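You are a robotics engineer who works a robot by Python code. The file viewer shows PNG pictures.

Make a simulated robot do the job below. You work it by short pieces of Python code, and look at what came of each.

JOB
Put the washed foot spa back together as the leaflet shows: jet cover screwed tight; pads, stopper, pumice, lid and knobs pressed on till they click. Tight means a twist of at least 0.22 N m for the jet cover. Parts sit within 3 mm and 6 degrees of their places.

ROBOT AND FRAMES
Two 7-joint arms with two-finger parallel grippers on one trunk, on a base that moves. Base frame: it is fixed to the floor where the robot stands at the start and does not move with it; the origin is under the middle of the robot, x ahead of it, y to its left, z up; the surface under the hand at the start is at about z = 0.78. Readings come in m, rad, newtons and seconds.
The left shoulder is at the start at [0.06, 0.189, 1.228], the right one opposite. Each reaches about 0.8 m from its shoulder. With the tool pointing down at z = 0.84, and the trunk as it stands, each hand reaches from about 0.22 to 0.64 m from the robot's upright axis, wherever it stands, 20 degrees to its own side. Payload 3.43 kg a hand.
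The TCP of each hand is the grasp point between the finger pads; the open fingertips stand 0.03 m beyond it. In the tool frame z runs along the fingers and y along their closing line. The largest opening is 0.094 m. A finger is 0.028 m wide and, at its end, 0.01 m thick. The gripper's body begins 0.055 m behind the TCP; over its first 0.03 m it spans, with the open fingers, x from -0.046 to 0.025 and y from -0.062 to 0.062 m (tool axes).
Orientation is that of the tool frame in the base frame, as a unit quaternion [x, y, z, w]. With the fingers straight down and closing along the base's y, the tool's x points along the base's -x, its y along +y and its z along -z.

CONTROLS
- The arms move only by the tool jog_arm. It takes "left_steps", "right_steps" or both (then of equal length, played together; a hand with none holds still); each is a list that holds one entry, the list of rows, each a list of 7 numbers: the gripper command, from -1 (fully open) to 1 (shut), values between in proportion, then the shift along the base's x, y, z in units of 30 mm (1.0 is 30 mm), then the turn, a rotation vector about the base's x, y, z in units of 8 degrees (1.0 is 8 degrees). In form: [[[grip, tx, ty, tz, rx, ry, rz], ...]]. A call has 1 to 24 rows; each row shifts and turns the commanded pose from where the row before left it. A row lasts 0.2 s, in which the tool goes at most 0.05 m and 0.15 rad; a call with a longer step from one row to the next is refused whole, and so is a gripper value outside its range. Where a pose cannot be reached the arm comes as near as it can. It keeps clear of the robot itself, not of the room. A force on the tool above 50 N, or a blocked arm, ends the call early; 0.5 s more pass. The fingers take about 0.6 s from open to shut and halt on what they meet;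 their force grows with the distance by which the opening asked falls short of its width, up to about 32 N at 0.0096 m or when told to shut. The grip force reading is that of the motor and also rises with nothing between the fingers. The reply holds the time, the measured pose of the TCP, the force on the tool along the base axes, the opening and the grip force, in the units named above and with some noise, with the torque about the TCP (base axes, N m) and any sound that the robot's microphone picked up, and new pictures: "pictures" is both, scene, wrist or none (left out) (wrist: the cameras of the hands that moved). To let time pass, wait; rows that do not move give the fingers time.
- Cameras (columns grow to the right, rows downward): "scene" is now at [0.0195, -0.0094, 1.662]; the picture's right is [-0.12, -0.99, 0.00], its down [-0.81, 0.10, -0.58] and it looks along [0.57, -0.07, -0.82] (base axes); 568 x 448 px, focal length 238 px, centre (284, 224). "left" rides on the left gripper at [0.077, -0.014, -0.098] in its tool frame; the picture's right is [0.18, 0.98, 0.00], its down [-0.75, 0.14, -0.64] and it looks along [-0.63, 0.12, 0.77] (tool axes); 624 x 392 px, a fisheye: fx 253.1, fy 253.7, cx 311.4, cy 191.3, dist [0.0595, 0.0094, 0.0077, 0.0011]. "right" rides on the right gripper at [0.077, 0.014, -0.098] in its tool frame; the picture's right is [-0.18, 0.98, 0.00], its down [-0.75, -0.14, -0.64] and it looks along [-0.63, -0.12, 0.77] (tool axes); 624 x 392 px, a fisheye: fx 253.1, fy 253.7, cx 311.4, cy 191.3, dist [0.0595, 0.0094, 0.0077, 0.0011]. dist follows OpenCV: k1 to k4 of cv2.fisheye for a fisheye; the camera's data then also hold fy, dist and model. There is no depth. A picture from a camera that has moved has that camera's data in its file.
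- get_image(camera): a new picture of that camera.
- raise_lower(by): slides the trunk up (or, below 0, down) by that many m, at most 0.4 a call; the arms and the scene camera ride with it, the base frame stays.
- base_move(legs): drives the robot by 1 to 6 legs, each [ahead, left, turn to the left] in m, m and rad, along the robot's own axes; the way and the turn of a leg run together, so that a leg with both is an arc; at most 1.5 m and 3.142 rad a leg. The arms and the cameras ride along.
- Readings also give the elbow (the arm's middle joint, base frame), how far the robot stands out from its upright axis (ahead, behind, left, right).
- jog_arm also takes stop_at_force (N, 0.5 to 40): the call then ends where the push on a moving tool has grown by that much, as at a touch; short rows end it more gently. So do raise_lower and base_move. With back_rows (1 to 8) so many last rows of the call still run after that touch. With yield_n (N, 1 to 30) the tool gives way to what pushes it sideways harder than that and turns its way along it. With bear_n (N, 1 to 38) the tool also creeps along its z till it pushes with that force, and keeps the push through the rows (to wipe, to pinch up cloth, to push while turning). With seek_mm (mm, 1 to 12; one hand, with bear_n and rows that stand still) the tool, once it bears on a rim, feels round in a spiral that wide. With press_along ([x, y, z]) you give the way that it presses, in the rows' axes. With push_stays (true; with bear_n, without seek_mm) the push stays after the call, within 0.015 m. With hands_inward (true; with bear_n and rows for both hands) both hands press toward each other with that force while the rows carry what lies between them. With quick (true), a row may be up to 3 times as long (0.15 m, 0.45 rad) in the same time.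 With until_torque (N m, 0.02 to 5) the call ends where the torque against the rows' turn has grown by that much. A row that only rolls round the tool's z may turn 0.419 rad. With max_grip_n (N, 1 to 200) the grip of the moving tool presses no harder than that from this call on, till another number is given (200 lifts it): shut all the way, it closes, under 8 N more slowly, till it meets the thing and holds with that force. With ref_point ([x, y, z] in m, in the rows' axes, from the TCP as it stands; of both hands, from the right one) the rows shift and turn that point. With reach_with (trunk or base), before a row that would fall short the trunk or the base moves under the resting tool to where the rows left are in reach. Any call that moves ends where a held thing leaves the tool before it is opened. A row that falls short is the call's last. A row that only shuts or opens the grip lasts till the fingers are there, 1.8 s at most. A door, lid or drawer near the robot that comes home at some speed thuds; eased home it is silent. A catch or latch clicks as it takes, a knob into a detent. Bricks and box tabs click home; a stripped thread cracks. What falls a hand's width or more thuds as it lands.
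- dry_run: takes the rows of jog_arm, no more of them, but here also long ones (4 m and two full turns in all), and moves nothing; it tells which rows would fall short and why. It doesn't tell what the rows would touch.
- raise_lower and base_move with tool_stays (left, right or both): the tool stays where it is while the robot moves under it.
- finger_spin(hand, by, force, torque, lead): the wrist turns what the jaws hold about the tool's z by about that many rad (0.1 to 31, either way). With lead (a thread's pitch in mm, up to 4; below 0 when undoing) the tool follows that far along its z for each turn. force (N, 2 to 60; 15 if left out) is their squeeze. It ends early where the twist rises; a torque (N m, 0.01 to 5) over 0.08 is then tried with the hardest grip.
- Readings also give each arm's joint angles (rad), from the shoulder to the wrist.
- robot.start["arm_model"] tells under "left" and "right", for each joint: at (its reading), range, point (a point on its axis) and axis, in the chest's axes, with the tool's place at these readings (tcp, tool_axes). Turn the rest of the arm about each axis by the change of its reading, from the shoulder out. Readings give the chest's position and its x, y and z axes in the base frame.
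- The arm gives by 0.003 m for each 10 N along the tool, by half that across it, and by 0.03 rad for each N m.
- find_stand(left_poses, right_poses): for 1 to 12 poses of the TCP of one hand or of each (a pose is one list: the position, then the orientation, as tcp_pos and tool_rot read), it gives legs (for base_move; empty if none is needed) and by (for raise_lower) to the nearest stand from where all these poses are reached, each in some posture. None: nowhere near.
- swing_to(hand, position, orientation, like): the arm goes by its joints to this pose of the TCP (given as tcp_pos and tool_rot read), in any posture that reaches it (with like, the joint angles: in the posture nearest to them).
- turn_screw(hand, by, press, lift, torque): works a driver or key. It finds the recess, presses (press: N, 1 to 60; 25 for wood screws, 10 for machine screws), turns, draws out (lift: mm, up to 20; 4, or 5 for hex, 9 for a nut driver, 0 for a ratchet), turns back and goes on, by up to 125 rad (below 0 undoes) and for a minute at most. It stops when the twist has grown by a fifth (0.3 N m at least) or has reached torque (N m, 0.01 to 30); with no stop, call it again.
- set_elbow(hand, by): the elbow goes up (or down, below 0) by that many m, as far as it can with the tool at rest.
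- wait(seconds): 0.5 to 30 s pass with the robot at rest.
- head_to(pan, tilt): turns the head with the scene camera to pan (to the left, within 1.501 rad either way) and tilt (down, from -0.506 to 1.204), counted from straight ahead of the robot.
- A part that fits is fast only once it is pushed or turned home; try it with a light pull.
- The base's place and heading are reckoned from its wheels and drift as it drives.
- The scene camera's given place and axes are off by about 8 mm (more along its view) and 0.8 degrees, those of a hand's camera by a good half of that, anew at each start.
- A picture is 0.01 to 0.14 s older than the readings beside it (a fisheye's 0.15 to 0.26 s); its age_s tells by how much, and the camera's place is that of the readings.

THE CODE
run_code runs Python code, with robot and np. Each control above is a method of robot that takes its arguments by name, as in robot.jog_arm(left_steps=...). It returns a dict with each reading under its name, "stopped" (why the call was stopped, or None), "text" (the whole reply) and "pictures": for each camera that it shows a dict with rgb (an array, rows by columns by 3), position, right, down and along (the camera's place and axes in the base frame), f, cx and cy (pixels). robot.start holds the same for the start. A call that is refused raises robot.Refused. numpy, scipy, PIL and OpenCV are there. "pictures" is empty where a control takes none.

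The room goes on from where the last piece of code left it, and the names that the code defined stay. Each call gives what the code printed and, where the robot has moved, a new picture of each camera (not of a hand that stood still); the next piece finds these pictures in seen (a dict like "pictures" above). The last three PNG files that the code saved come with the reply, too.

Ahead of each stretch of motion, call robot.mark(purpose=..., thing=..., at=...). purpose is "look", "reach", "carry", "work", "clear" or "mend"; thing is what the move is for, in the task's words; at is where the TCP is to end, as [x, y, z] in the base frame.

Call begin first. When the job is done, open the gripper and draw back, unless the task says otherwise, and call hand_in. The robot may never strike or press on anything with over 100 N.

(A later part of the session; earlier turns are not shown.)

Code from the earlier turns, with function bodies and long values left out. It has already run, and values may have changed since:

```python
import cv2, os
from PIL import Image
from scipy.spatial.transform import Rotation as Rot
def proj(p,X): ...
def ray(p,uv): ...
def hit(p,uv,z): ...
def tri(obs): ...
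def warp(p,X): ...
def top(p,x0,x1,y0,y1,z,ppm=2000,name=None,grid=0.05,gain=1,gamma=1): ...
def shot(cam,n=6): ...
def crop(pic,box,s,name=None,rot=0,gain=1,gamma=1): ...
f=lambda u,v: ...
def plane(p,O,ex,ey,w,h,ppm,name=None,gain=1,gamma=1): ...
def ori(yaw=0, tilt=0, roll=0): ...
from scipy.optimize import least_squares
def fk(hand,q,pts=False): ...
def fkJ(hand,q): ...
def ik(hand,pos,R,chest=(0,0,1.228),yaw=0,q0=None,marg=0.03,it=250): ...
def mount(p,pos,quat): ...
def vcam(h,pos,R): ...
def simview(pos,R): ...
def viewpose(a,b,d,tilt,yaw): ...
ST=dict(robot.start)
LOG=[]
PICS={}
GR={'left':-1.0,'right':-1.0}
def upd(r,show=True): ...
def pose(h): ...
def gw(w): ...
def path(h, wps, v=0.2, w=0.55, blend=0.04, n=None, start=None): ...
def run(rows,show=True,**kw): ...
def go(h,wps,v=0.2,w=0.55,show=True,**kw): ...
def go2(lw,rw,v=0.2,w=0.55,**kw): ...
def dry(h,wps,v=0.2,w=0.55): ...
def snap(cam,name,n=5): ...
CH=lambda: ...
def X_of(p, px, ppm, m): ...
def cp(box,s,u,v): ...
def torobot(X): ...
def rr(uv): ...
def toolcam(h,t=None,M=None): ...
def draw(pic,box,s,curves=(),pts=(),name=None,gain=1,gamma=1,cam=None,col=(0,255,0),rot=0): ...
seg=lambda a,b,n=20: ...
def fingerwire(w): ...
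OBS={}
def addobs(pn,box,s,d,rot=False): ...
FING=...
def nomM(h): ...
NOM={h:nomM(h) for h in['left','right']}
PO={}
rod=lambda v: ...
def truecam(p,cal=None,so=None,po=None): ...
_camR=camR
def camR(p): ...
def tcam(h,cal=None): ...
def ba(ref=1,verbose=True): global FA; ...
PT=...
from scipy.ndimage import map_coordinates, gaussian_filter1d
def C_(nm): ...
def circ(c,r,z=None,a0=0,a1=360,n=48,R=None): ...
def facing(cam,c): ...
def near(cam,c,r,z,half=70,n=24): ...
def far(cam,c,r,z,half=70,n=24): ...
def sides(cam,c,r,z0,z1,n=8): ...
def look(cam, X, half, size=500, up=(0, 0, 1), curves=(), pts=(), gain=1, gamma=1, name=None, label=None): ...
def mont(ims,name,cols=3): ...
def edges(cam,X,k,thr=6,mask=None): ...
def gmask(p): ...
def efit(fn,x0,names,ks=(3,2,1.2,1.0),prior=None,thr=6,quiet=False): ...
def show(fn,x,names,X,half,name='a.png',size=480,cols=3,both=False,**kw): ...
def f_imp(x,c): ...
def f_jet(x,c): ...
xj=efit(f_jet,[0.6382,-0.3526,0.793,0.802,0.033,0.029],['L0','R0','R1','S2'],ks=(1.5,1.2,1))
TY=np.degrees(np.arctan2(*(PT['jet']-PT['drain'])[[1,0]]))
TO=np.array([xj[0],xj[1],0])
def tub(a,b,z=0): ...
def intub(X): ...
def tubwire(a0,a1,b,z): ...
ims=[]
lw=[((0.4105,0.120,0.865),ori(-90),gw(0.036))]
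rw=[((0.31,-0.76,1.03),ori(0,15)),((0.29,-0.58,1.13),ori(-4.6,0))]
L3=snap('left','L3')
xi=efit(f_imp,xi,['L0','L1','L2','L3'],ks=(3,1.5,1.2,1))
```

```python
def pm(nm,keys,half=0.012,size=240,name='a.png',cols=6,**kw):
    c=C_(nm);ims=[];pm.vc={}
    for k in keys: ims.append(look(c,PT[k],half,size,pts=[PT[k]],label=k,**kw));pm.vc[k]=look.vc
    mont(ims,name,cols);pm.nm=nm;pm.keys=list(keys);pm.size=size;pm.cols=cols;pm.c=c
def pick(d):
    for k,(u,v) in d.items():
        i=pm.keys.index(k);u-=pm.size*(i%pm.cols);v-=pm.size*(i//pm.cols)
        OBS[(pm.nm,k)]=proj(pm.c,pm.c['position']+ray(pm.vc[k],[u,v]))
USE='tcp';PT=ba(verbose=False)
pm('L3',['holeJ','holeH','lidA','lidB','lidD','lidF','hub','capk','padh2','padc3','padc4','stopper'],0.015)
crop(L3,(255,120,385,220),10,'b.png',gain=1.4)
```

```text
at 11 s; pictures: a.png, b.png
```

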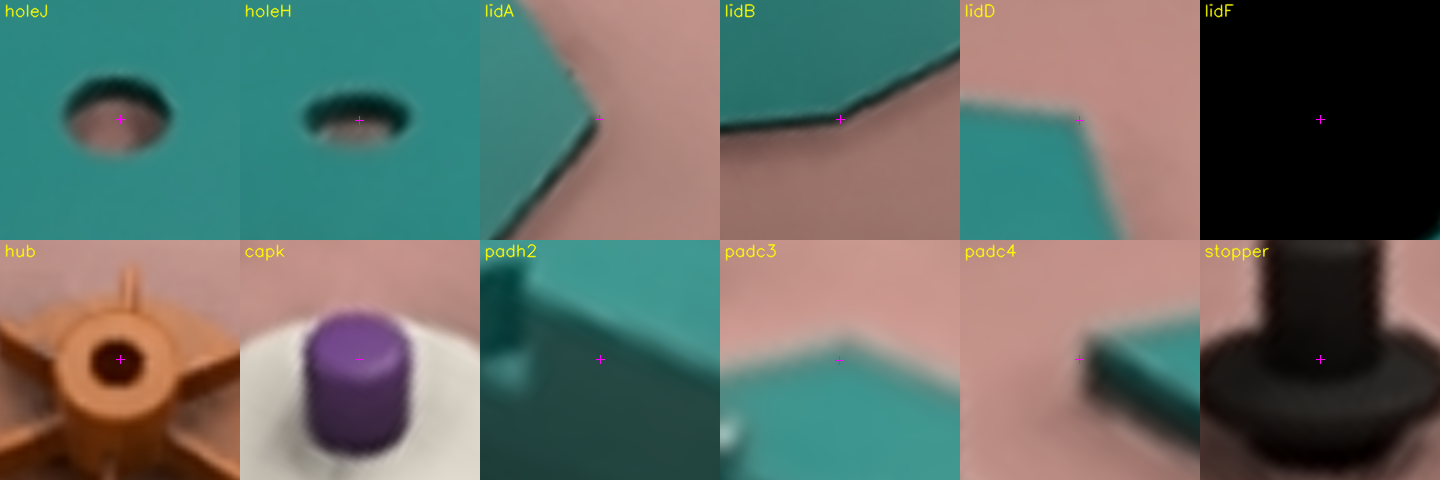

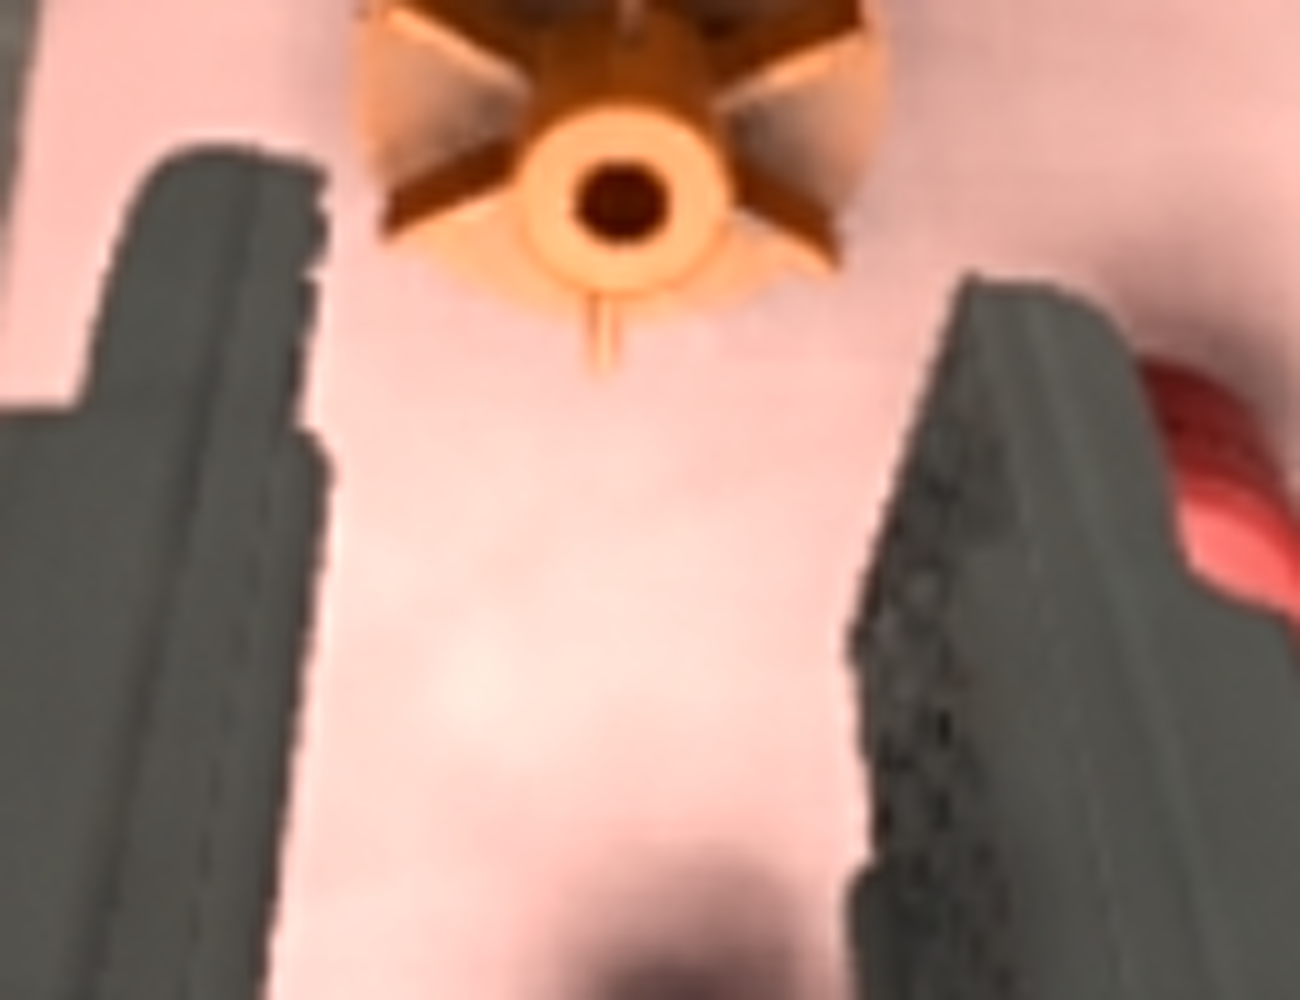

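```python
pick(dict(holeJ=(117,116),holeH=(357,118),lidA=(598,116),lidB=(840,115),lidD=(1080,114),hub=(117,363),capk=(358,345),padc3=(848,337),padc4=(1088,336)))
FING+=[('left',1,-1,0.0355,cp((255,120),10,333,166)),('left',1,1,0.0355,cp((255,120),10,962,272))]
PT=ba()
xi=efit(f_imp,xi,['L0','L1','L2','L3'],ks=(3,1.5,1.2,1))
def f_hub(x,c): return [circ(x,x[3],x[2]),circ(x,x[4],x[2],n=24)]
print(efit(f_hub,xi[:5],['L0','L1','L2','L3'],ks=(1.5,1.2,1)),PT['hub'])
```

```text
cost 64.40721704377097 finger half 0.013162250963933739
L0 rms 0.21 [] [-0.4  0.1  0.5  0.1 -0.1 -0.2]
L1 rms 0.22 [] [ 0.1 -0.  -0.1  0.1 -0.3  1.4]
L2 rms 0.27 [] [ 0.1 -0.  -0.3 -0.6 -0.3 -1.1]
L3 rms 0.18 [] [-0.  -0.3 -0.3  1.   0.9  0.4]
R0 rms 0.21 [] [ 0.3 -0.1  0.1 -0.5 -0.5 -0.2]
R1 rms 0.24 [] [-0.1  0.3  0.1  1.   0.1  0. ]
S0 rms 0.27 [] [ 0.1 -0.1  0.1 -0.1 -0.5 -0.3]
S2 rms 0.19 [] [-0.1  0.1 -0.   0.1  0.4  0.1]
fing [-0.2 -0.3 -0.  -0.2  0.4 -0.5 -0.   0.5 -0.2 -0.2  0.3  0.3 -0.1  0.4 -0.  -0.6  0.4  0.3 -0.7  0.3]
left [-2.1 -4.1 -0.2] [ 0.02 -0.17 -0.18]
right [-0.1  2.3  7.5] [-0.18  0.05  0.24]
scene [-0.4 -5.2 -3.9] [0.47 0.63 0.12]
{0: array([-0.0006, -0.0006,  0.0017]), 1: array([0., 0., 0.])}
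fit [0.4113 0.1193 0.7977 0.0075 0.0034 0.7762 0.0207] n 371 of 384 mad px 0.2
fit [0.4113 0.1193 0.7978 0.0075 0.0034] n 275 of 288 mad px 0.2
[0.4113 0.1193 0.7978 0.0075 0.0034] [0.4112 0.1197 0.799 ]
at 11 s; pictures: none, as the robot has not moved
```

```python
def brief(h):
    return f"{h} pos {ST[h+'_tcp_pos']} rot {ST[h+'_tool_rot']} F {ST[h+'_force']} T {ST[h+'_wrist_torque']} w {ST[h+'_gripper_width']} gf {ST[h+'_finger_force']}"
_skip=['elbow','chest','head pan','trunk travel','stands out','robot x','joints allow']
def upd(r,show=True,hands=None):
    for k,v in r.items():
        if k not in('pictures',): ST[k]=v
    LOG.append({k:v for k,v in r.items() if k!='pictures'})
    if show:
        sk=_skip+([h+'_' for h in('left','right') if h not in hands] if hands else [])
        print(' | '.join(l for l in r['text'].split('\n') if not any(s in l[:28] for s in sk)))
    return r
def run(rows,show=True,**kw):
    N=len(next(iter(rows.values())));nc=int(np.ceil(N/24));ed=np.linspace(0,N,nc+1).round().astype(int)
    for a,b in zip(ed[:-1],ed[1:]):
        r=robot.jog_arm(**{h+'_steps':[rw[a:b]] for h,rw in rows.items()},**kw)
        for h,rw in rows.items(): GR[h]=rw[b-1][0]
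        upd(r,show and (b==N or bool(r['stopped'])),list(rows))
        if r['stopped']: print('STOPPED',r['stopped']);break
    return r
r=go('left',[((0.4112,0.1195,0.8205),ori(-90),gw(0.028))],v=0.07)
L4=snap('left','L4')
x4=efit(f_hub,xi[:5],['L4'],ks=(4,2,1.2),prior=[.01,.01,1e-5,1e-3,1e-3])
x4=efit(f_hub,xi[:5],['L2','L3','L4'],ks=(4,2,1.2))
show(f_hub,x4,['L4'],[0.41,0.12,0.795],0.035,'a.png',gain=1.2,both=True,cols=2,size=600)
```

```text
time_s: 12.4 | left_tcp_pos: [0.4113, 0.118, 0.8226] | left_tool_rot: [0.71, 0.704, 0.0, -0.001] | left_force: [0.5, -0.9, 0.5] | left_wrist_torque: [-0.01, 0.0, -0.01] | left_gripper_width: 0.0276 | left_finger_force: 0.1 | left_joint angles: [0.569, 1.026, 0.483, 1.412, -0.007, 0.216, -2.058]
numpy/_core/fromnumeric.py:3860: RuntimeWarning: Mean of empty slice.
  return _methods._mean(a, axis=axis, dtype=dtype,
numpy/_core/_methods.py:144: RuntimeWarning: invalid value encountered in scalar divide
  ret = ret.dtype.type(ret / rcount)
fit [0.4113 0.1193 0.7977 0.0075 0.0034] n 0 of 72 mad px nan
fit [0.4116 0.118  0.7947 0.0075 0.0035] n 143 of 216 mad px 0.18
at 12 s; pictures: scene, left, a.png
```

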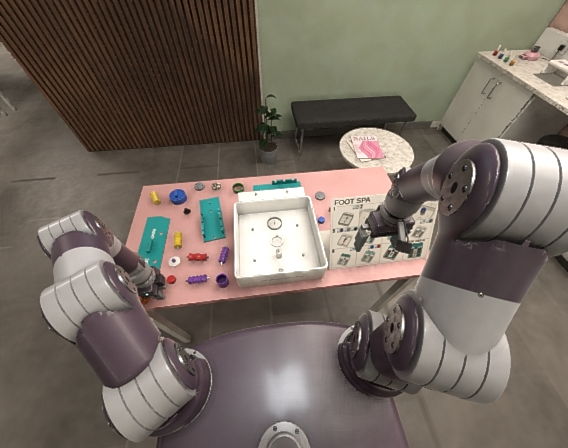

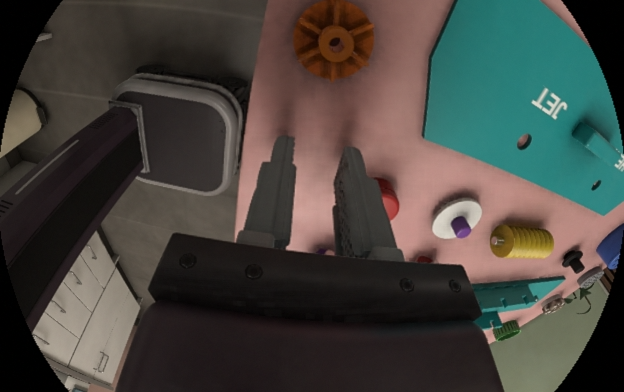

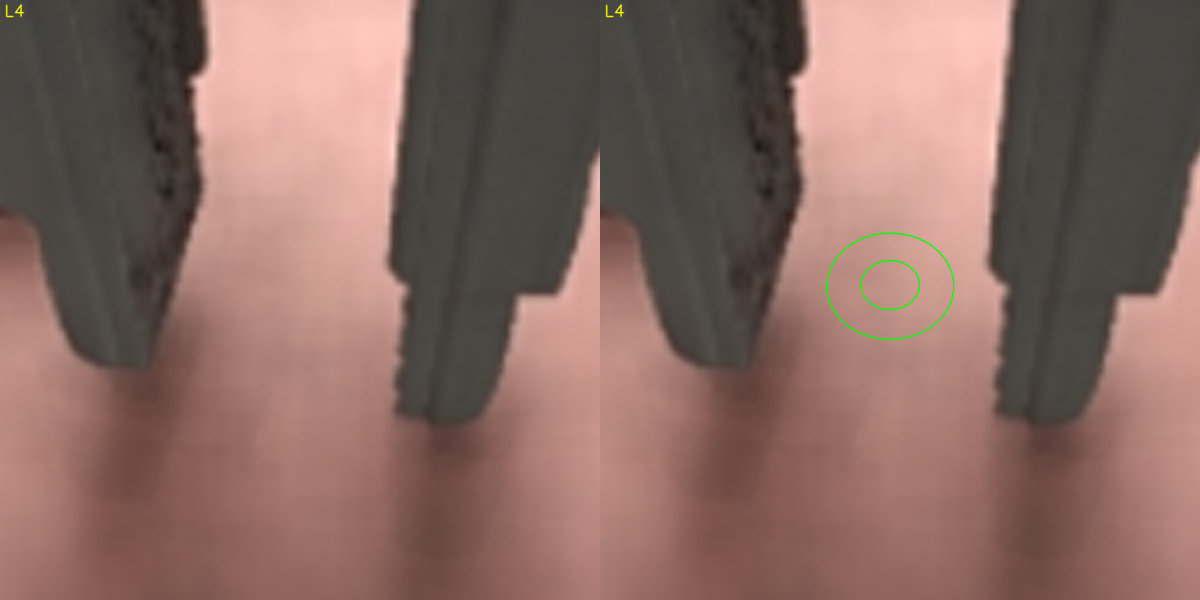

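```python
print(LOG[-1]['text'])
c=C_('L4');print(hit(c,[337,45],0.799),hit(c,[333,38],0.78))
L4b=snap('left','L4b')
x4=efit(f_imp,np.r_[hit(c,[337,45],0.799),xi[3:]],['L4'],ks=(4,2,1.2),prior=[.01,.01,1e-2,1e-5,1e-3,1e-2,1e-3])
show(f_imp,x4,['L4','L4b'],x4[:3],0.035,'a.png',gain=1.8,both=True,cols=2,size=600)
print(path('left',[((0.4112,0.1195,0.8205),ori(-90),gw(0.028))],0.07,start=(L3['tcp'],L3['R'])))
crop(dict(rgb=seen['scene']['rgb']),(110,240,230,320),10,'b.png')
```

```text
time_s: 12.4
left_tcp_pos: [0.4113, 0.118, 0.8226]
left_tool_rot: [0.71, 0.704, 0.0, -0.001]
left_force: [0.5, -0.9, 0.5]
left_wrist_torque: [-0.01, 0.0, -0.01]
left_gripper_width: 0.0276
left_finger_force: 0.1
left_joint angles: [0.569, 1.026, 0.483, 1.412, -0.007, 0.216, -2.058]
left_elbow: [0.3309, 0.0728, 1.2861]
right_tcp_pos: [0.2886, -0.5786, 1.1323]
right_tool_rot: [0.041, 0.999, -0.001, 0.002]
right_force: [0.1, -1.2, 0.4]
right_wrist_torque: [0.03, -0.04, -0.03]
right_gripper_width: 0.0941
right_finger_force: 0.0
right_joint angles: [0.415, -0.101, 0.522, 1.997, 0.0, 0.717, -0.417]
right_elbow: [0.104, -0.4801, 1.5174]
left joints allow a turn about the tool's z of: [0.873, -5.061]
trunk travel left (down, up): [-0.8, 0.19]
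robot x, y, heading: [-0.0093, -0.2516, -0.081]
stands out: [0.441, 0.23, 0.502, 0.366]
chest position: [-0.0082, -0.2487, 1.2275]
chest axes: [[0.9966, -0.0821, -0.0013], [0.0821, 0.9966, -0.0005], [0.0013, 0.0004, 1.0]]
head pan, tilt: [-0.12, 0.953]
[0.4086 0.1847 0.799 ] [0.408  0.1857 0.78  ]
fit [0.4079 0.1851 0.8027 0.0075 0.0033 0.7842 0.02  ] n 77 of 96 mad px 0.19
[[0.4042553191489362, 0.004219108830041026, -0.009040947492934086, -0.08719491582071712, -0.0012211404678571492, 0.0, 0.0], [0.4042553191489362, 0.012188536620103923, -0.026118292757361848, -0.2518964234821194, -0.0035277391439972237, -1.5530052312579842e-18, 1.5902773568081758e-15], [0.4042553191489362, 0.018592354549866002, -0.0398407597497046, -0.38424199403050974, -0.005381201948327339, -7.765026260444018e-19, 0.0], [0.4042553191489362, 0.018587960949214187, -0.039831344891172925, -0.38415119295044375, -0.0053799303045777395, -1.1647539390536552e-18, -5.687275093035426e-22], [0.4042553191489362, 0.012187438219940505, -0.026115939042728464, -0.2518737232120964, -0.003527421233026596, -1.5530052312551545e-18, 2.3854157508441664e-15], [0.4042553191489362, 0.0042246008308340546, -0.009052716066098218, -0.08730841717078017, -0.001222730022582699, 1.0676910869930433e-18, -2.385416013994639e-15]]
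at 12 s; pictures: a.png, b.png
```

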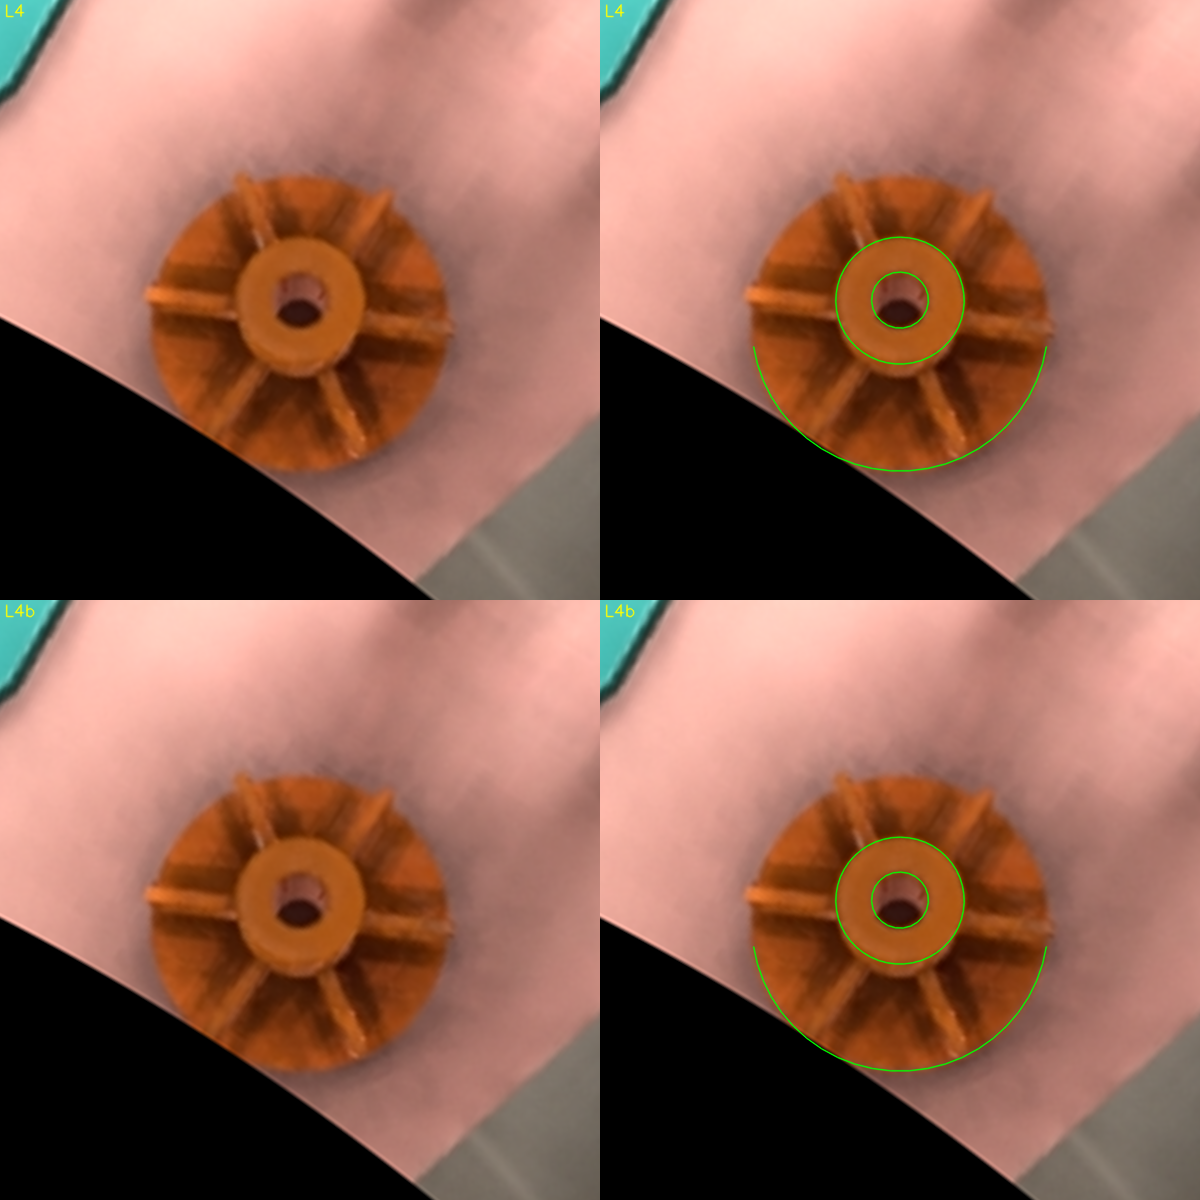

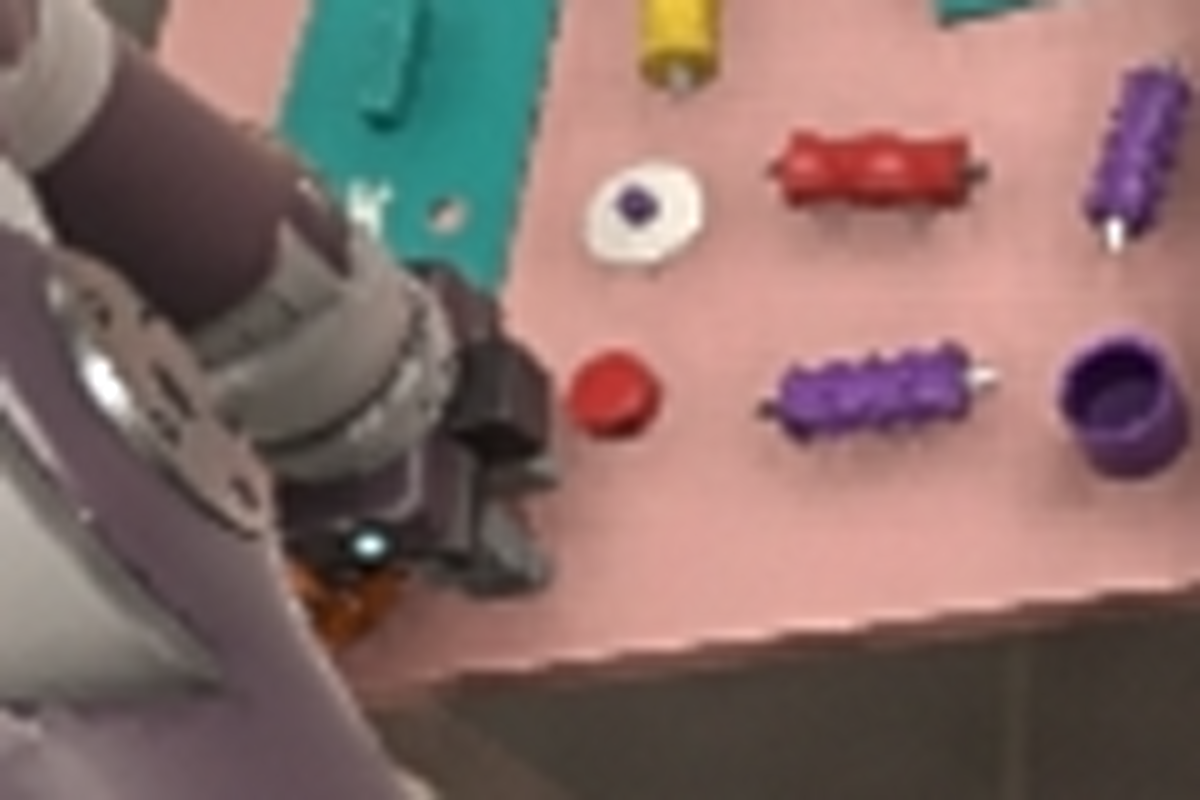

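```python
pm('L4',['holeJ','holeH','lidA','lidB','lidD','capk','padc3','padc4','stopper'],0.015,size=280,cols=5)
crop(L4,(255,120,385,220),10,'b.png',gain=1.4)
```

```text
at 12 s; pictures: a.png, b.png
```

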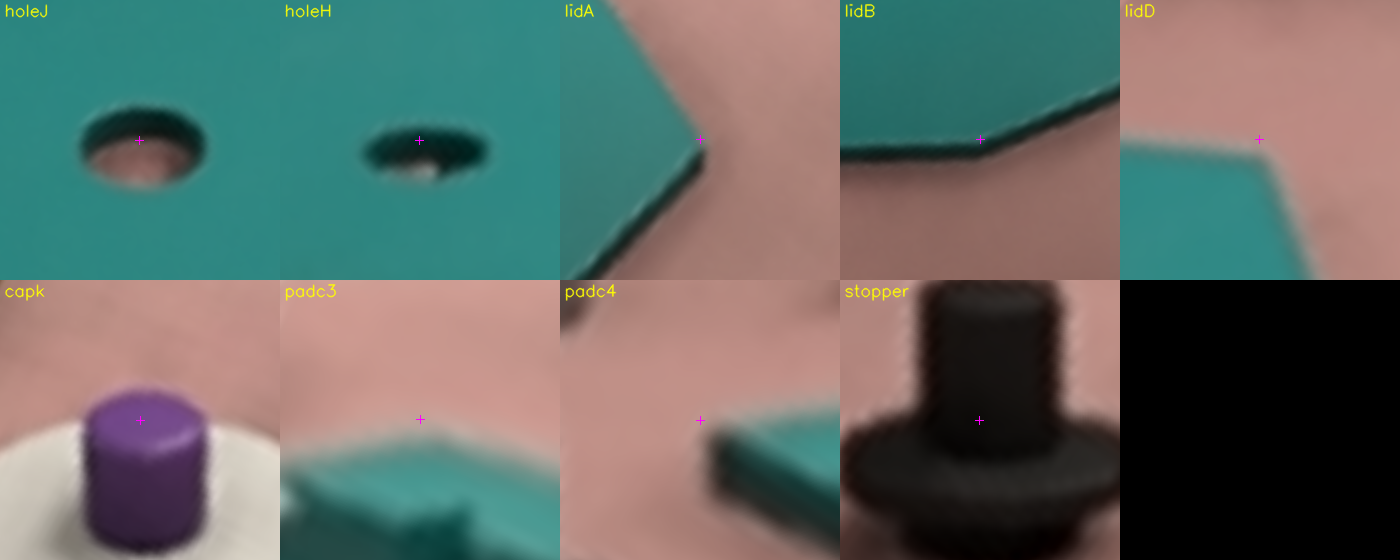

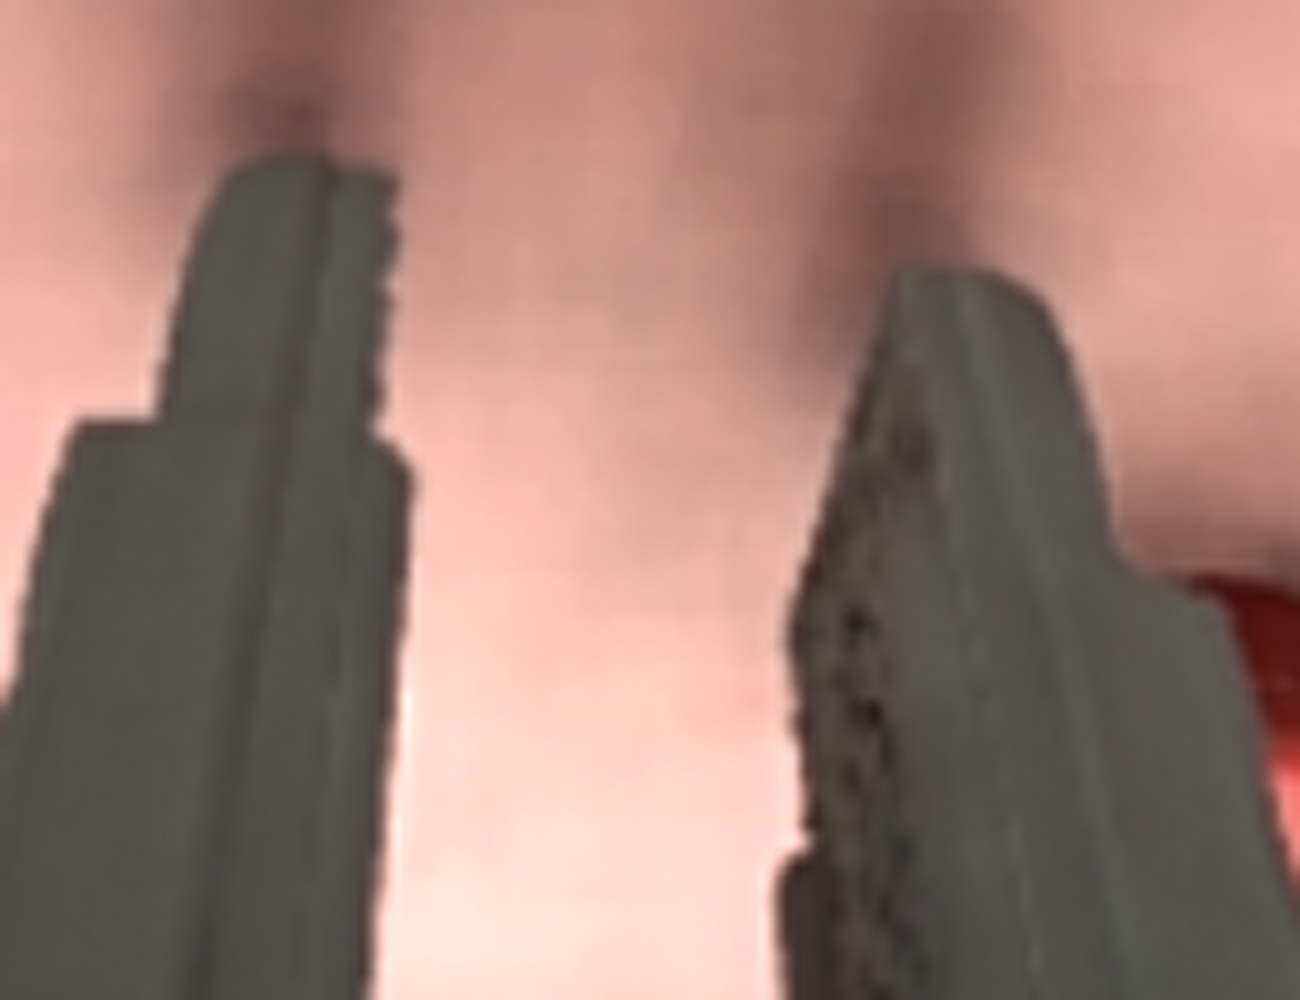

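```python
pick(dict(holeJ=(143,147),holeH=(425,151),lidA=(706,148),lidB=(982,145),lidD=(1266,154),capk=(145,420),padc3=(436,430),padc4=(712,427)))
FING+=[('left',1,-1,0.0276,cp((255,120),10,402,176)),('left',1,1,0.0276,cp((255,120),10,893,265))]
for USE in['cam','tcp']:
    PT=ba()
    for k in['holeJ','holeH','lidA','lidB','lidD','hub','capk','padc3','padc4','tc']: print(k,PT[k])
for nm in ['L2','L3','L4']:
    p=PICS[nm];print(nm,mount(p,p['tcp'],p['R'].as_quat())[0])
```

```text
cost 69.22525177671416 finger half 0.013154358379809035
L0 rms 0.21 [] [-0.1  0.1  0.4 -0.4 -0.8  0. ]
L1 rms 0.22 [] [-0.2  0.2 -0.3  1.   1.1  1.7]
L2 rms 0.3 [] [ 0.3 -0.3  0.2 -2.1 -1.  -1.1]
L3 rms 0.09 [] [-0.5  0.  -0.4  0.4  1.   0.8]
L4 rms 0.15 [] [ 0.6 -0.1 -0.   1.   0.2 -0.2]
R0 rms 0.2 [] [ 0.  -0.1 -0.1 -0.7  0.3 -0.1]
R1 rms 0.25 [] [-0.1  0.2  0.2  0.9 -0.3  0.2]
S0 rms 0.27 [] [ 0.1  0.   0.1  0.3 -0.5 -0.1]
S2 rms 0.19 [] [-0.1 -0.  -0.  -0.4  0.4  0. ]
fing [-0.2 -0.5 -0.2 -0.3  0.4 -0.4 -0.1  0.6 -0.1 -0.3  0.2  0.2 -0.1  0.6 -0.  -0.4  0.4  0.2 -0.7  0.3  0.5  0.4 -0.5 -0.2]
left [-2.4 -3.9 -0.1] [ 0.12 -0.03 -0.23]
right [-0.3  2.7  7.6] [-0.02  0.13  0.14]
scene [-0.4 -5.8 -2.9] [0.44 0.52 0.04]
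{0: array([-0.001 , -0.0022,  0.0019]), 1: array([0., 0., 0.])}
holeJ [0.5584 0.16   0.7824]
holeH [0.696  0.147  0.7834]
lidA [0.4773 0.1409 0.7814]
lidB [0.4611 0.1889 0.7828]
lidD [0.7701 0.1137 0.7843]
hub [0.4104 0.1198 0.8001]
capk [0.5392 0.0808 0.8009]
padc3 [ 0.8632 -0.1122  0.7864]
padc4 [ 0.858  -0.0187  0.7856]
tc [0.3805 0.3126 0.7805]
cost 69.06242494571607 finger half 0.01316326084954521
L0 rms 0.21 [] [-0.4  0.1  0.5  0.1 -0.  -0.4]
L1 rms 0.22 [] [ 0.1 -0.1 -0.1  0.1 -0.2  1. ]
L2 rms 0.3 [] [ 0.  -0.1 -0.4 -0.7  0.2 -1.4]
L3 rms 0.11 [] [-0.1 -0.2 -0.3  0.8  1.6  0. ]
L4 rms 0.14 [] [ 0.2  0.1  0.2  0.2 -1.2  1.1]
R0 rms 0.21 [] [ 0.3 -0.1  0.1 -0.5 -0.5 -0.1]
R1 rms 0.25 [] [-0.1  0.2  0.1  1.   0.2 -0.1]
S0 rms 0.27 [] [ 0.1 -0.1  0.1 -0.1 -0.5 -0.2]
S2 rms 0.19 [] [-0.1  0.1 -0.   0.   0.4  0.1]
fing [-0.3 -0.4 -0.1 -0.3  0.4 -0.5 -0.   0.5 -0.2 -0.2  0.3  0.3 -0.1  0.4 -0.  -0.6  0.4  0.3 -0.7  0.2  0.5  0.4 -0.5 -0.3]
left [-2.1 -4.  -0.1] [ 0.06 -0.15 -0.19]
right [-0.   2.4  7.5] [-0.14  0.04  0.23]
scene [-0.5 -5.7 -3.7] [0.43 0.64 0.11]
{0: array([-0.0007, -0.0006,  0.0015]), 1: array([0., 0., 0.])}
holeJ [0.5596 0.1597 0.7809]
holeH [0.6975 0.1462 0.7818]
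lidA [0.4782 0.1406 0.7799]
lidB [0.4622 0.189  0.7811]
lidD [0.7716 0.1126 0.7827]
hub [0.411  0.1197 0.7988]
capk [0.5401 0.0802 0.7996]
padc3 [ 0.8641 -0.1141  0.785 ]
padc4 [ 0.8592 -0.0204  0.784 ]
tc [0.3816 0.3129 0.7785]
L2 [ 0.0768 -0.0154 -0.0971]
L3 [ 0.076  -0.0144 -0.0987]
L4 [ 0.0769 -0.015  -0.0986]
at 12 s; pictures: none, as the robot has not moved
```

```python
_path=path
def path(h,wps,v=0.2,w=0.55,n=None,start=None):
    rows=_path(h,wps,v,w,n=n,start=start)
    # the grip changes in one step, at the start of its leg
    lv=[GR[h]]
    for wp in wps:
        if len(wp)>2 and wp[2] is not None and abs(wp[2]-lv[-1])>1e-9: lv.append(wp[2])
    j=0
    for rw in rows:
        if j+1<len(lv) and abs(rw[0]-lv[j])>1e-6 and (j==0 or seenlv): j+=1;seenlv=False
        if j>0 and (abs(rw[0]-lv[j])<1e-6): seenlv=True
        rw[0]=float(lv[j])
    rows[-1][0]=float(lv[-1])
    return rows
x4=efit(f_hub,[0.408,0.185,0.7995,0.0075,0.0034],['L4'],ks=(3,2,1.2),prior=[.01,.01,1e-5,1e-3,1e-3])
robot.mark(purpose='mend',thing='impeller',at=[x4[0],x4[1],0.825])
r=go('left',[((0.411,0.125,0.848),ori(-90)),((x4[0],x4[1]-0.005,0.848),),((x4[0],x4[1],0.838),None,None,0.04)],v=0.1)
L5=snap('left','L5')
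x5=efit(f_hub,x4,['L4','L5'],ks=(4,2,1.2))
x5i=efit(f_imp,np.r_[x5,0.779,0.02],['L4','L5'],ks=(3,2,1.2))
show(f_imp,x5i,['L5'],x5[:3],0.035,'a.png',gain=1.2,both=True,cols=2,size=600)
```

```text
fit [0.4084 0.1851 0.7995 0.0079 0.0031] n 59 of 72 mad px 0.23
time_s: 14.5 | left_tcp_pos: [0.4076, 0.186, 0.8361] | left_tool_rot: [0.706, 0.709, 0.001, 0.004] | left_force: [0.3, 0.2, -0.3] | left_wrist_torque: [0.02, -0.02, 0.0] | left_gripper_width: 0.0276 | left_finger_force: 0.0 | left_joint angles: [0.721, 1.056, 0.421, 1.328, 0.024, 0.333, -2.229]
fit [0.409  0.1845 0.7973 0.0078 0.0035] n 138 of 144 mad px 0.26
fit [0.409  0.1845 0.7973 0.0078 0.0035 0.7776 0.021 ] n 177 of 192 mad px 0.26
at 14 s; pictures: scene, left, a.png
```

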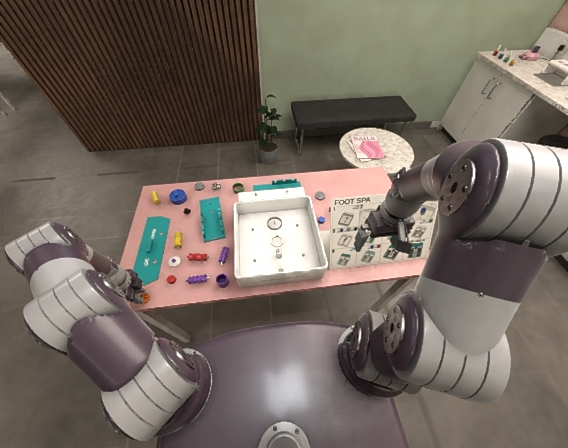

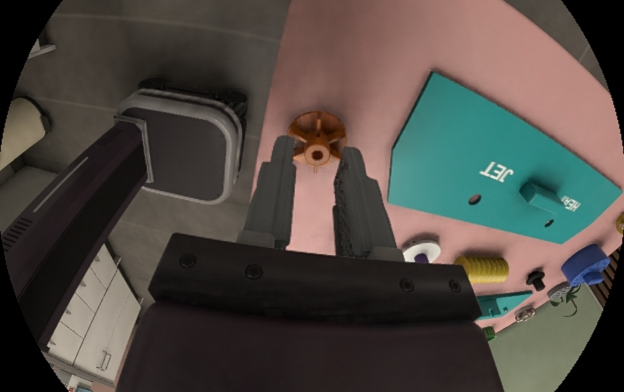

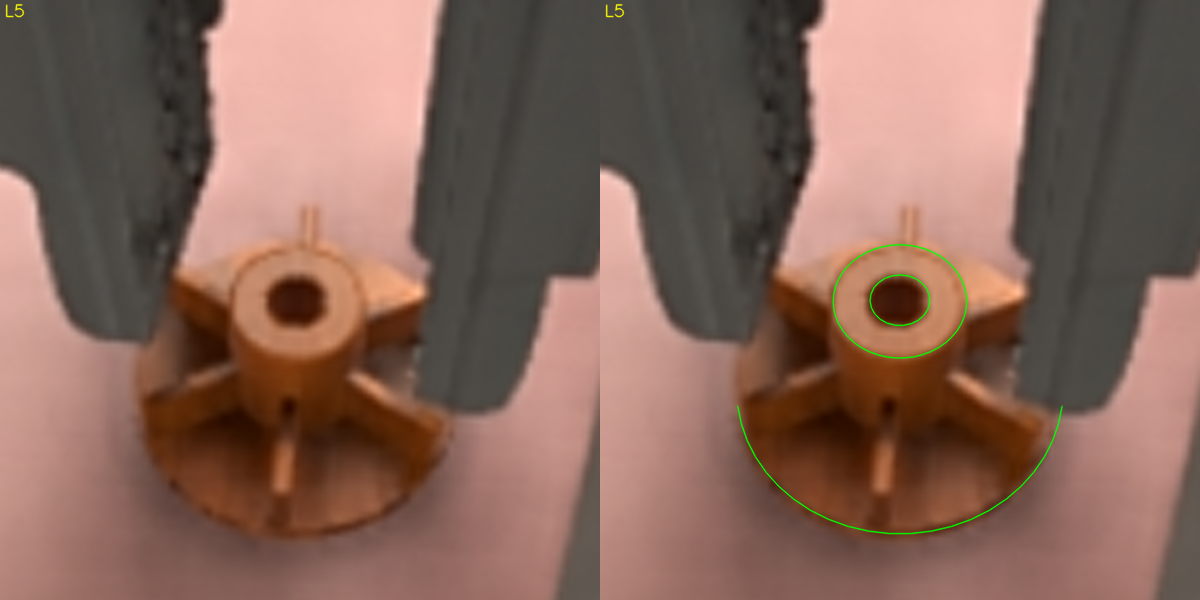

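```python
def lin(h,target,R=None,step=0.002,grip=None,tail=0):
    p0,R0_=pose(h);d=np.array(target,float)-p0;rv=np.zeros(3) if R is None else np.degrees((R*R0_.inv()).as_rotvec())/8
    n=max(1,int(np.ceil(np.linalg.norm(d)/step-1e-9)),int(np.ceil(np.linalg.norm(rv))));g=GR[h] if grip is None else grip
    return [[g,*(d/n/0.03).tolist(),*(rv/n).tolist()] for _ in range(n)]+[[g,0,0,0,0,0,0]]*tail
def still(h,n=1,grip=None): return [[GR[h] if grip is None else grip,0,0,0,0,0,0] for _ in range(n)]
r=run({'left':lin('left',[0.4088,0.1847,0.8228],step=0.002,tail=2)},stop_at_force=2.5)
L6=snap('left','L6')
x6=efit(f_hub,x5,['L6'],ks=(4,2,1.2),prior=[.01,.01,1e-5,1e-3,1e-3])
show(f_hub,x6,['L6'],x5[:3],0.035,'a.png',gain=1.2,both=True,cols=2,size=600)
```

```text
time_s: 16.4 | left_tcp_pos: [0.4081, 0.1843, 0.8237] | left_tool_rot: [0.706, 0.709, 0.001, 0.004] | left_force: [-0.3, -0.6, -0.2] | left_mean force: [0.19, -0.1, -0.01] | left_wrist_torque: [0.0, 0.01, 0.01] | left_gripper_width: 0.0276 | left_finger_force: 0.1 | left_joint angles: [0.714, 1.094, 0.419, 1.299, 0.024, 0.326, -2.224]
fit [0.4079 0.1848 0.7973 0.0078 0.0036] n 71 of 72 mad px 0.22
at 16 s; pictures: scene, left, a.png
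```

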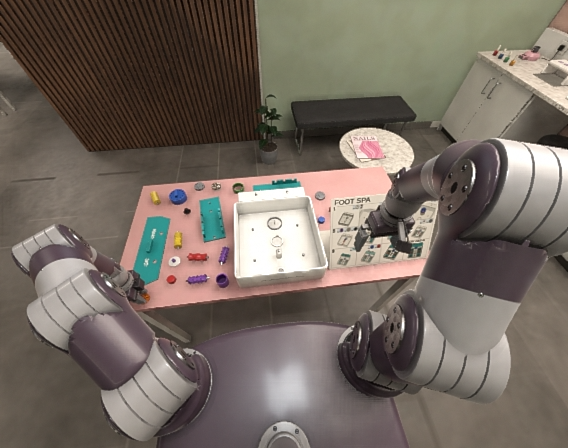

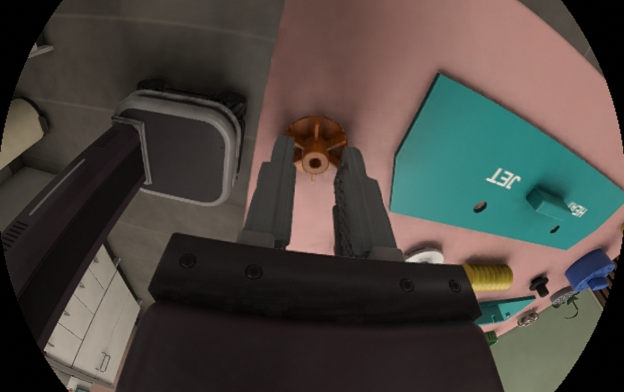

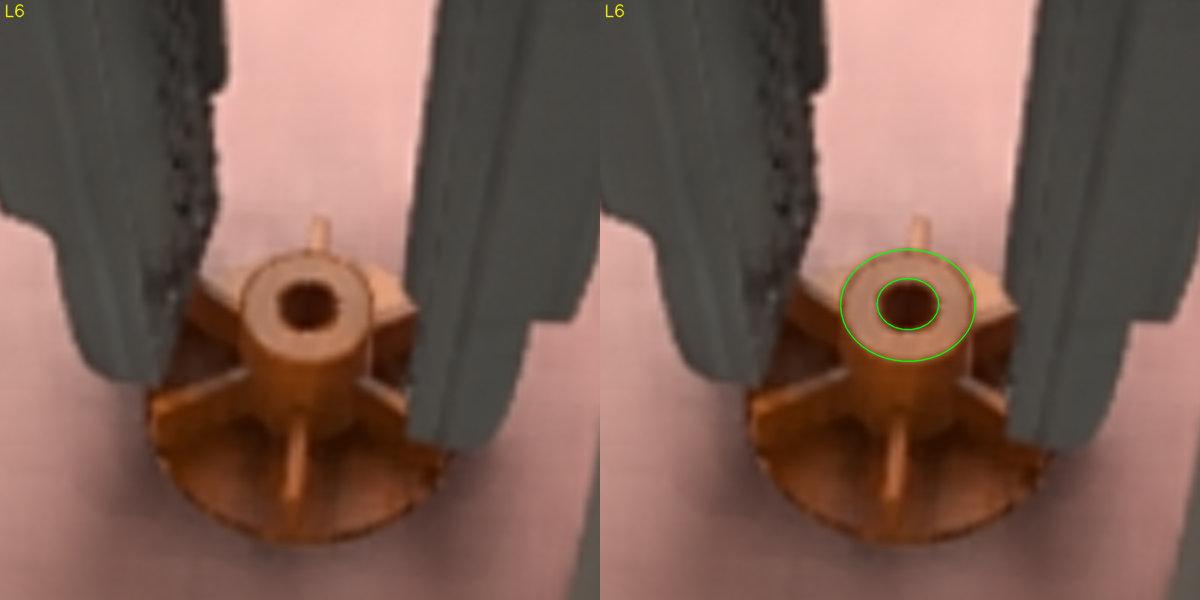

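```python
r=run({'left':lin('left',[0.4081,0.1845,0.8220],step=0.001,tail=2)},stop_at_force=2.5)
if not r['stopped']:
    r=run({'left':still('left',1,1.0)+still('left',2,1.0)},max_grip_n=7)
L7=snap('left','L7')
x7=efit(f_hub,x6,['L7'],ks=(4,2,1.2),prior=[.01,.01,1e-5,1e-3,1e-3])
show(None,x7,['L6','L7'],x5[:3],0.035,'a.png',gain=1.4,cols=2,size=600)
```

```text
time_s: 17.5 | left_tcp_pos: [0.4083, 0.1827, 0.8214] | left_tool_rot: [0.706, 0.709, 0.001, 0.004] | left_force: [0.1, 1.6, -0.6] | left_mean force: [-0.26, 0.43, 0.2] | left_wrist_torque: [-0.03, 0.0, 0.0] | left_gripper_width: 0.0276 | left_finger_force: 0.1 | left_joint angles: [0.716, 1.1, 0.421, 1.295, 0.024, 0.323, -2.224]
time_s: 19.3 | left_tcp_pos: [0.4078, 0.1825, 0.8216] | left_tool_rot: [0.706, 0.709, 0.002, 0.001] | left_force: [0.3, 0.7, 0.6] | left_mean force: [0.05, 0.06, 0.63] | left_wrist_torque: [0.0, 0.03, 0.03] | left_gripper_width: 0.0154 | left_finger_force: 8.9 | left_joint angles: [0.712, 1.098, 0.422, 1.297, 0.003, 0.319, -2.201]
fit [0.4081 0.1825 0.7973 0.0036 0.0036] n 72 of 72 mad px 0.2
at 19 s; pictures: scene, left, a.png
```

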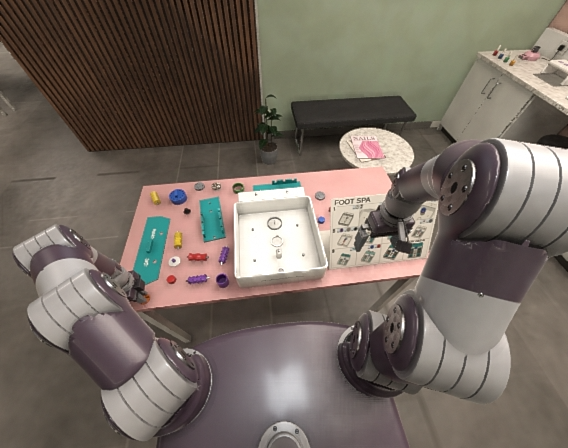

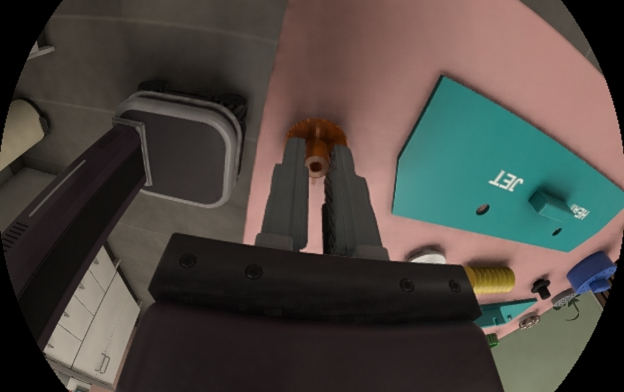

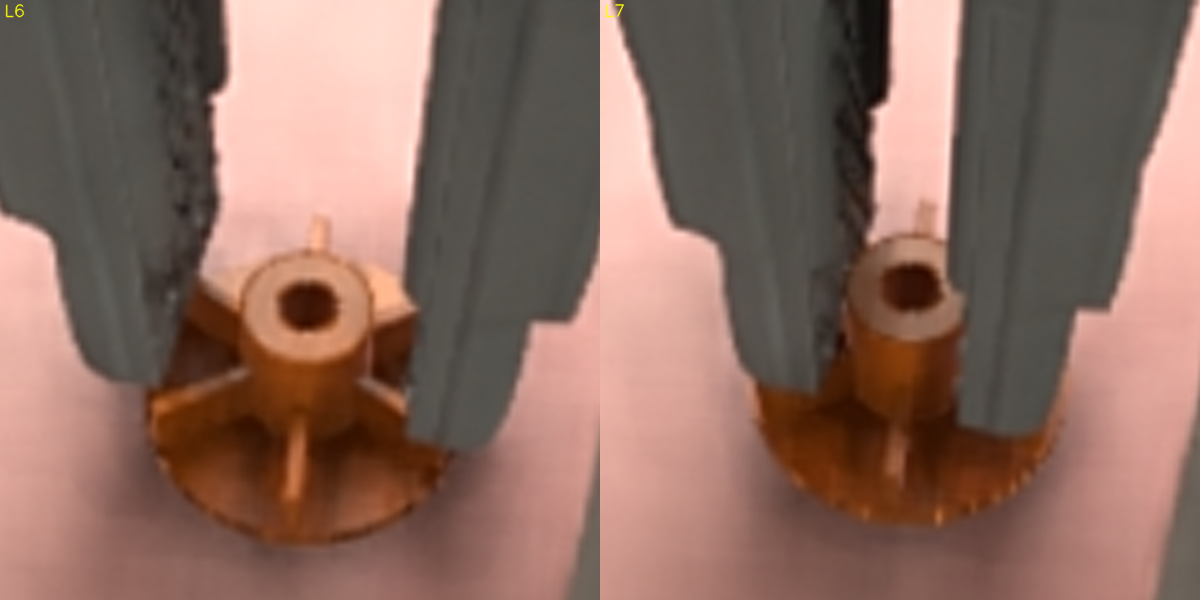

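```python
def rz(a): return rod([0,0,a])
def lidloc(s):
    # lid frame: u toward the holes' edge (far side when fitted), v to HEAT side; origin between the holes
    hv,ub,uf,uc,vw,vb,hr=s
    P_=[(uf,-vw),(uc,-vw),(ub,-vb),(ub,vb),(uc,vw),(uf,vw)]
    cs=[seg([*P_[i],0],[*P_[(i+1)%6],0],24)[2:-2] for i in range(6)]
    return cs+[circ([0,sg*hv,0],hr,n=20) for sg in(-1,1)]
def f_lid(x,c):
    R=rz(x[3])@rod([x[4],x[5],0]);out=[]
    for i,L_ in enumerate(lidloc(x[6:13])):
        X=L_@R.T+x[:3]
        if i<6:
            m=L_.mean(0);t=L_[-1]-L_[0];nn=np.array([t[1],-t[0],0]);nn/=np.linalg.norm(nn)
            if (R@nn)@(c['position']-X.mean(0))>0: X=X-R[:,2]*x[13]
        out.append(X)
    return out
m=(PT['holeJ']+PT['holeH'])/2;d=PT['holeH']-PT['holeJ'];a0=np.arctan2(d[1],d[0])-np.pi/2
for k in['lidA','lidB','lidC','lidD','lidF']: print(k,(PT[k]-m)@rz(a0))
xl=efit(f_lid,np.r_[m,a0,0,0,0.069,0.0265,-0.078,-0.02,0.167,0.147,0.0065,0.003],['L0','L1','L2','L3','L4','R0','R1'],ks=(2,1.5,1.2),prior=[.02]*3+[.1,.02,.02]+[.01]*7+[0.002])
show(f_lid,xl,['L2','L4'],m,0.2,'a.png',size=750,cols=2)
def regist(nm,fns,ks=(3,2,1.2,1),sig=(0.002,0.003),thr=6,store=True):
    p=PICS[nm];po=np.zeros(6) if nm not in PO else PO[nm].copy();mk_=gmask(p);sg=np.r_[[sig[0]]*3,[sig[1]]*3]
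    for k in ks:
        c=truecam(p,po=po);Xs=[X for f,x in fns for X in f(x,c)];es=[edges(c,X,k,thr,mk_) for X in Xs];uv,nn,ok=[np.concatenate([e_[i] for e_ in es]) for i in range(3)];Xa=np.concatenate(Xs)
        res=lambda q:np.r_[((proj(truecam(p,po=q),Xa)-uv)*nn).sum(1)[ok],1.0*q/sg]
        po=least_squares(res,po,loss='cauchy',f_scale=0.35*max(1,k/1.5),x_scale=0.001).x
    if store: PO[nm]=po
    c=truecam(p,po=po);out=None
    if p['cam']!='scene':
        tc=tcam(p['cam']);Rt=c['_C']@tc['_C'].T;out=c['position']-Rt@tc['position'];p['true']=(out,Rot.from_matrix(Rt))
        print(nm,'n',ok.sum(),'mad',np.median(np.abs(res(po)[:-6])).round(2),'true tcp',out,'true-read mm',((out-p['tcp'])*1000).round(1),'rot mrad',((Rot.from_matrix(Rt)*p['R'].inv()).as_rotvec()*1000).round(1))
    return out
for nm in['L2','L3','L4','L5','L6','L7']:
    o=regist(nm,[(f_lid,xl)],store=False);p=PICS[nm];print('    true - camera-derived',((o-(p['position']-_camR(p)@NOM['left'][1].T@NOM['left'][0]))*1000).round(1))
```

```text
lidA [ 0.0269 -0.1484 -0.0014]
lidB [-0.0197 -0.1691 -0.0002]
lidC [-0.0771 -0.1697  0.002 ]
lidD [0.0263 0.1463 0.0014]
lidF [-0.0782  0.1651  0.0029]
fit [ 0.6296  0.1528  0.7808 -1.6693  0.0012  0.0098  0.0698  0.0266 -0.0795 -0.0202  0.1685  0.1486  0.0066  0.0032] n 768 of 1120 mad px 0.2
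L2 n 154 mad 0.12 true tcp [0.4136 0.1285 0.9677] true-read mm [ 1.7 -0.  -2. ] rot mrad [ 0.7  0.2 -2.6]
    true - camera-derived [ 3.  0. -1.]
L3 n 122 mad 0.1 true tcp [0.4087 0.1239 0.8637] true-read mm [-0.4 -0.1 -0.2] rot mrad [ 0.3  1.8 -0.7]
    true - camera-derived [-0.   0.7 -0.7]
L4 n 91 mad 0.1 true tcp [0.4112 0.1184 0.8232] true-read mm [-0.1  0.4  0.6] rot mrad [ 0.4 -0.4 -0.1]
    true - camera-derived [ 0.4  0.6 -0.1]
L5 n 133 mad 0.1 true tcp [0.4071 0.1857 0.8354] true-read mm [-0.5 -0.3 -0.7] rot mrad [-0.4  0.2 -2.6]
    true - camera-derived [ 0.8  0.3 -2.3]
L6 n 128 mad 0.11 true tcp [0.4088 0.1842 0.8235] true-read mm [ 0.7 -0.1 -0.2] rot mrad [-0.5 -0.  -2.8]
    true - camera-derived [ 0.7 -0.5 -1.8]
L7 n 138 mad 0.19 true tcp [0.4076 0.1841 0.8212] true-read mm [-0.2  1.6 -0.4] rot mrad [-4.1  0.4 -1.4]
    true - camera-derived [ 0.7 -0.2 -2.7]
at 19 s; pictures: a.png
```

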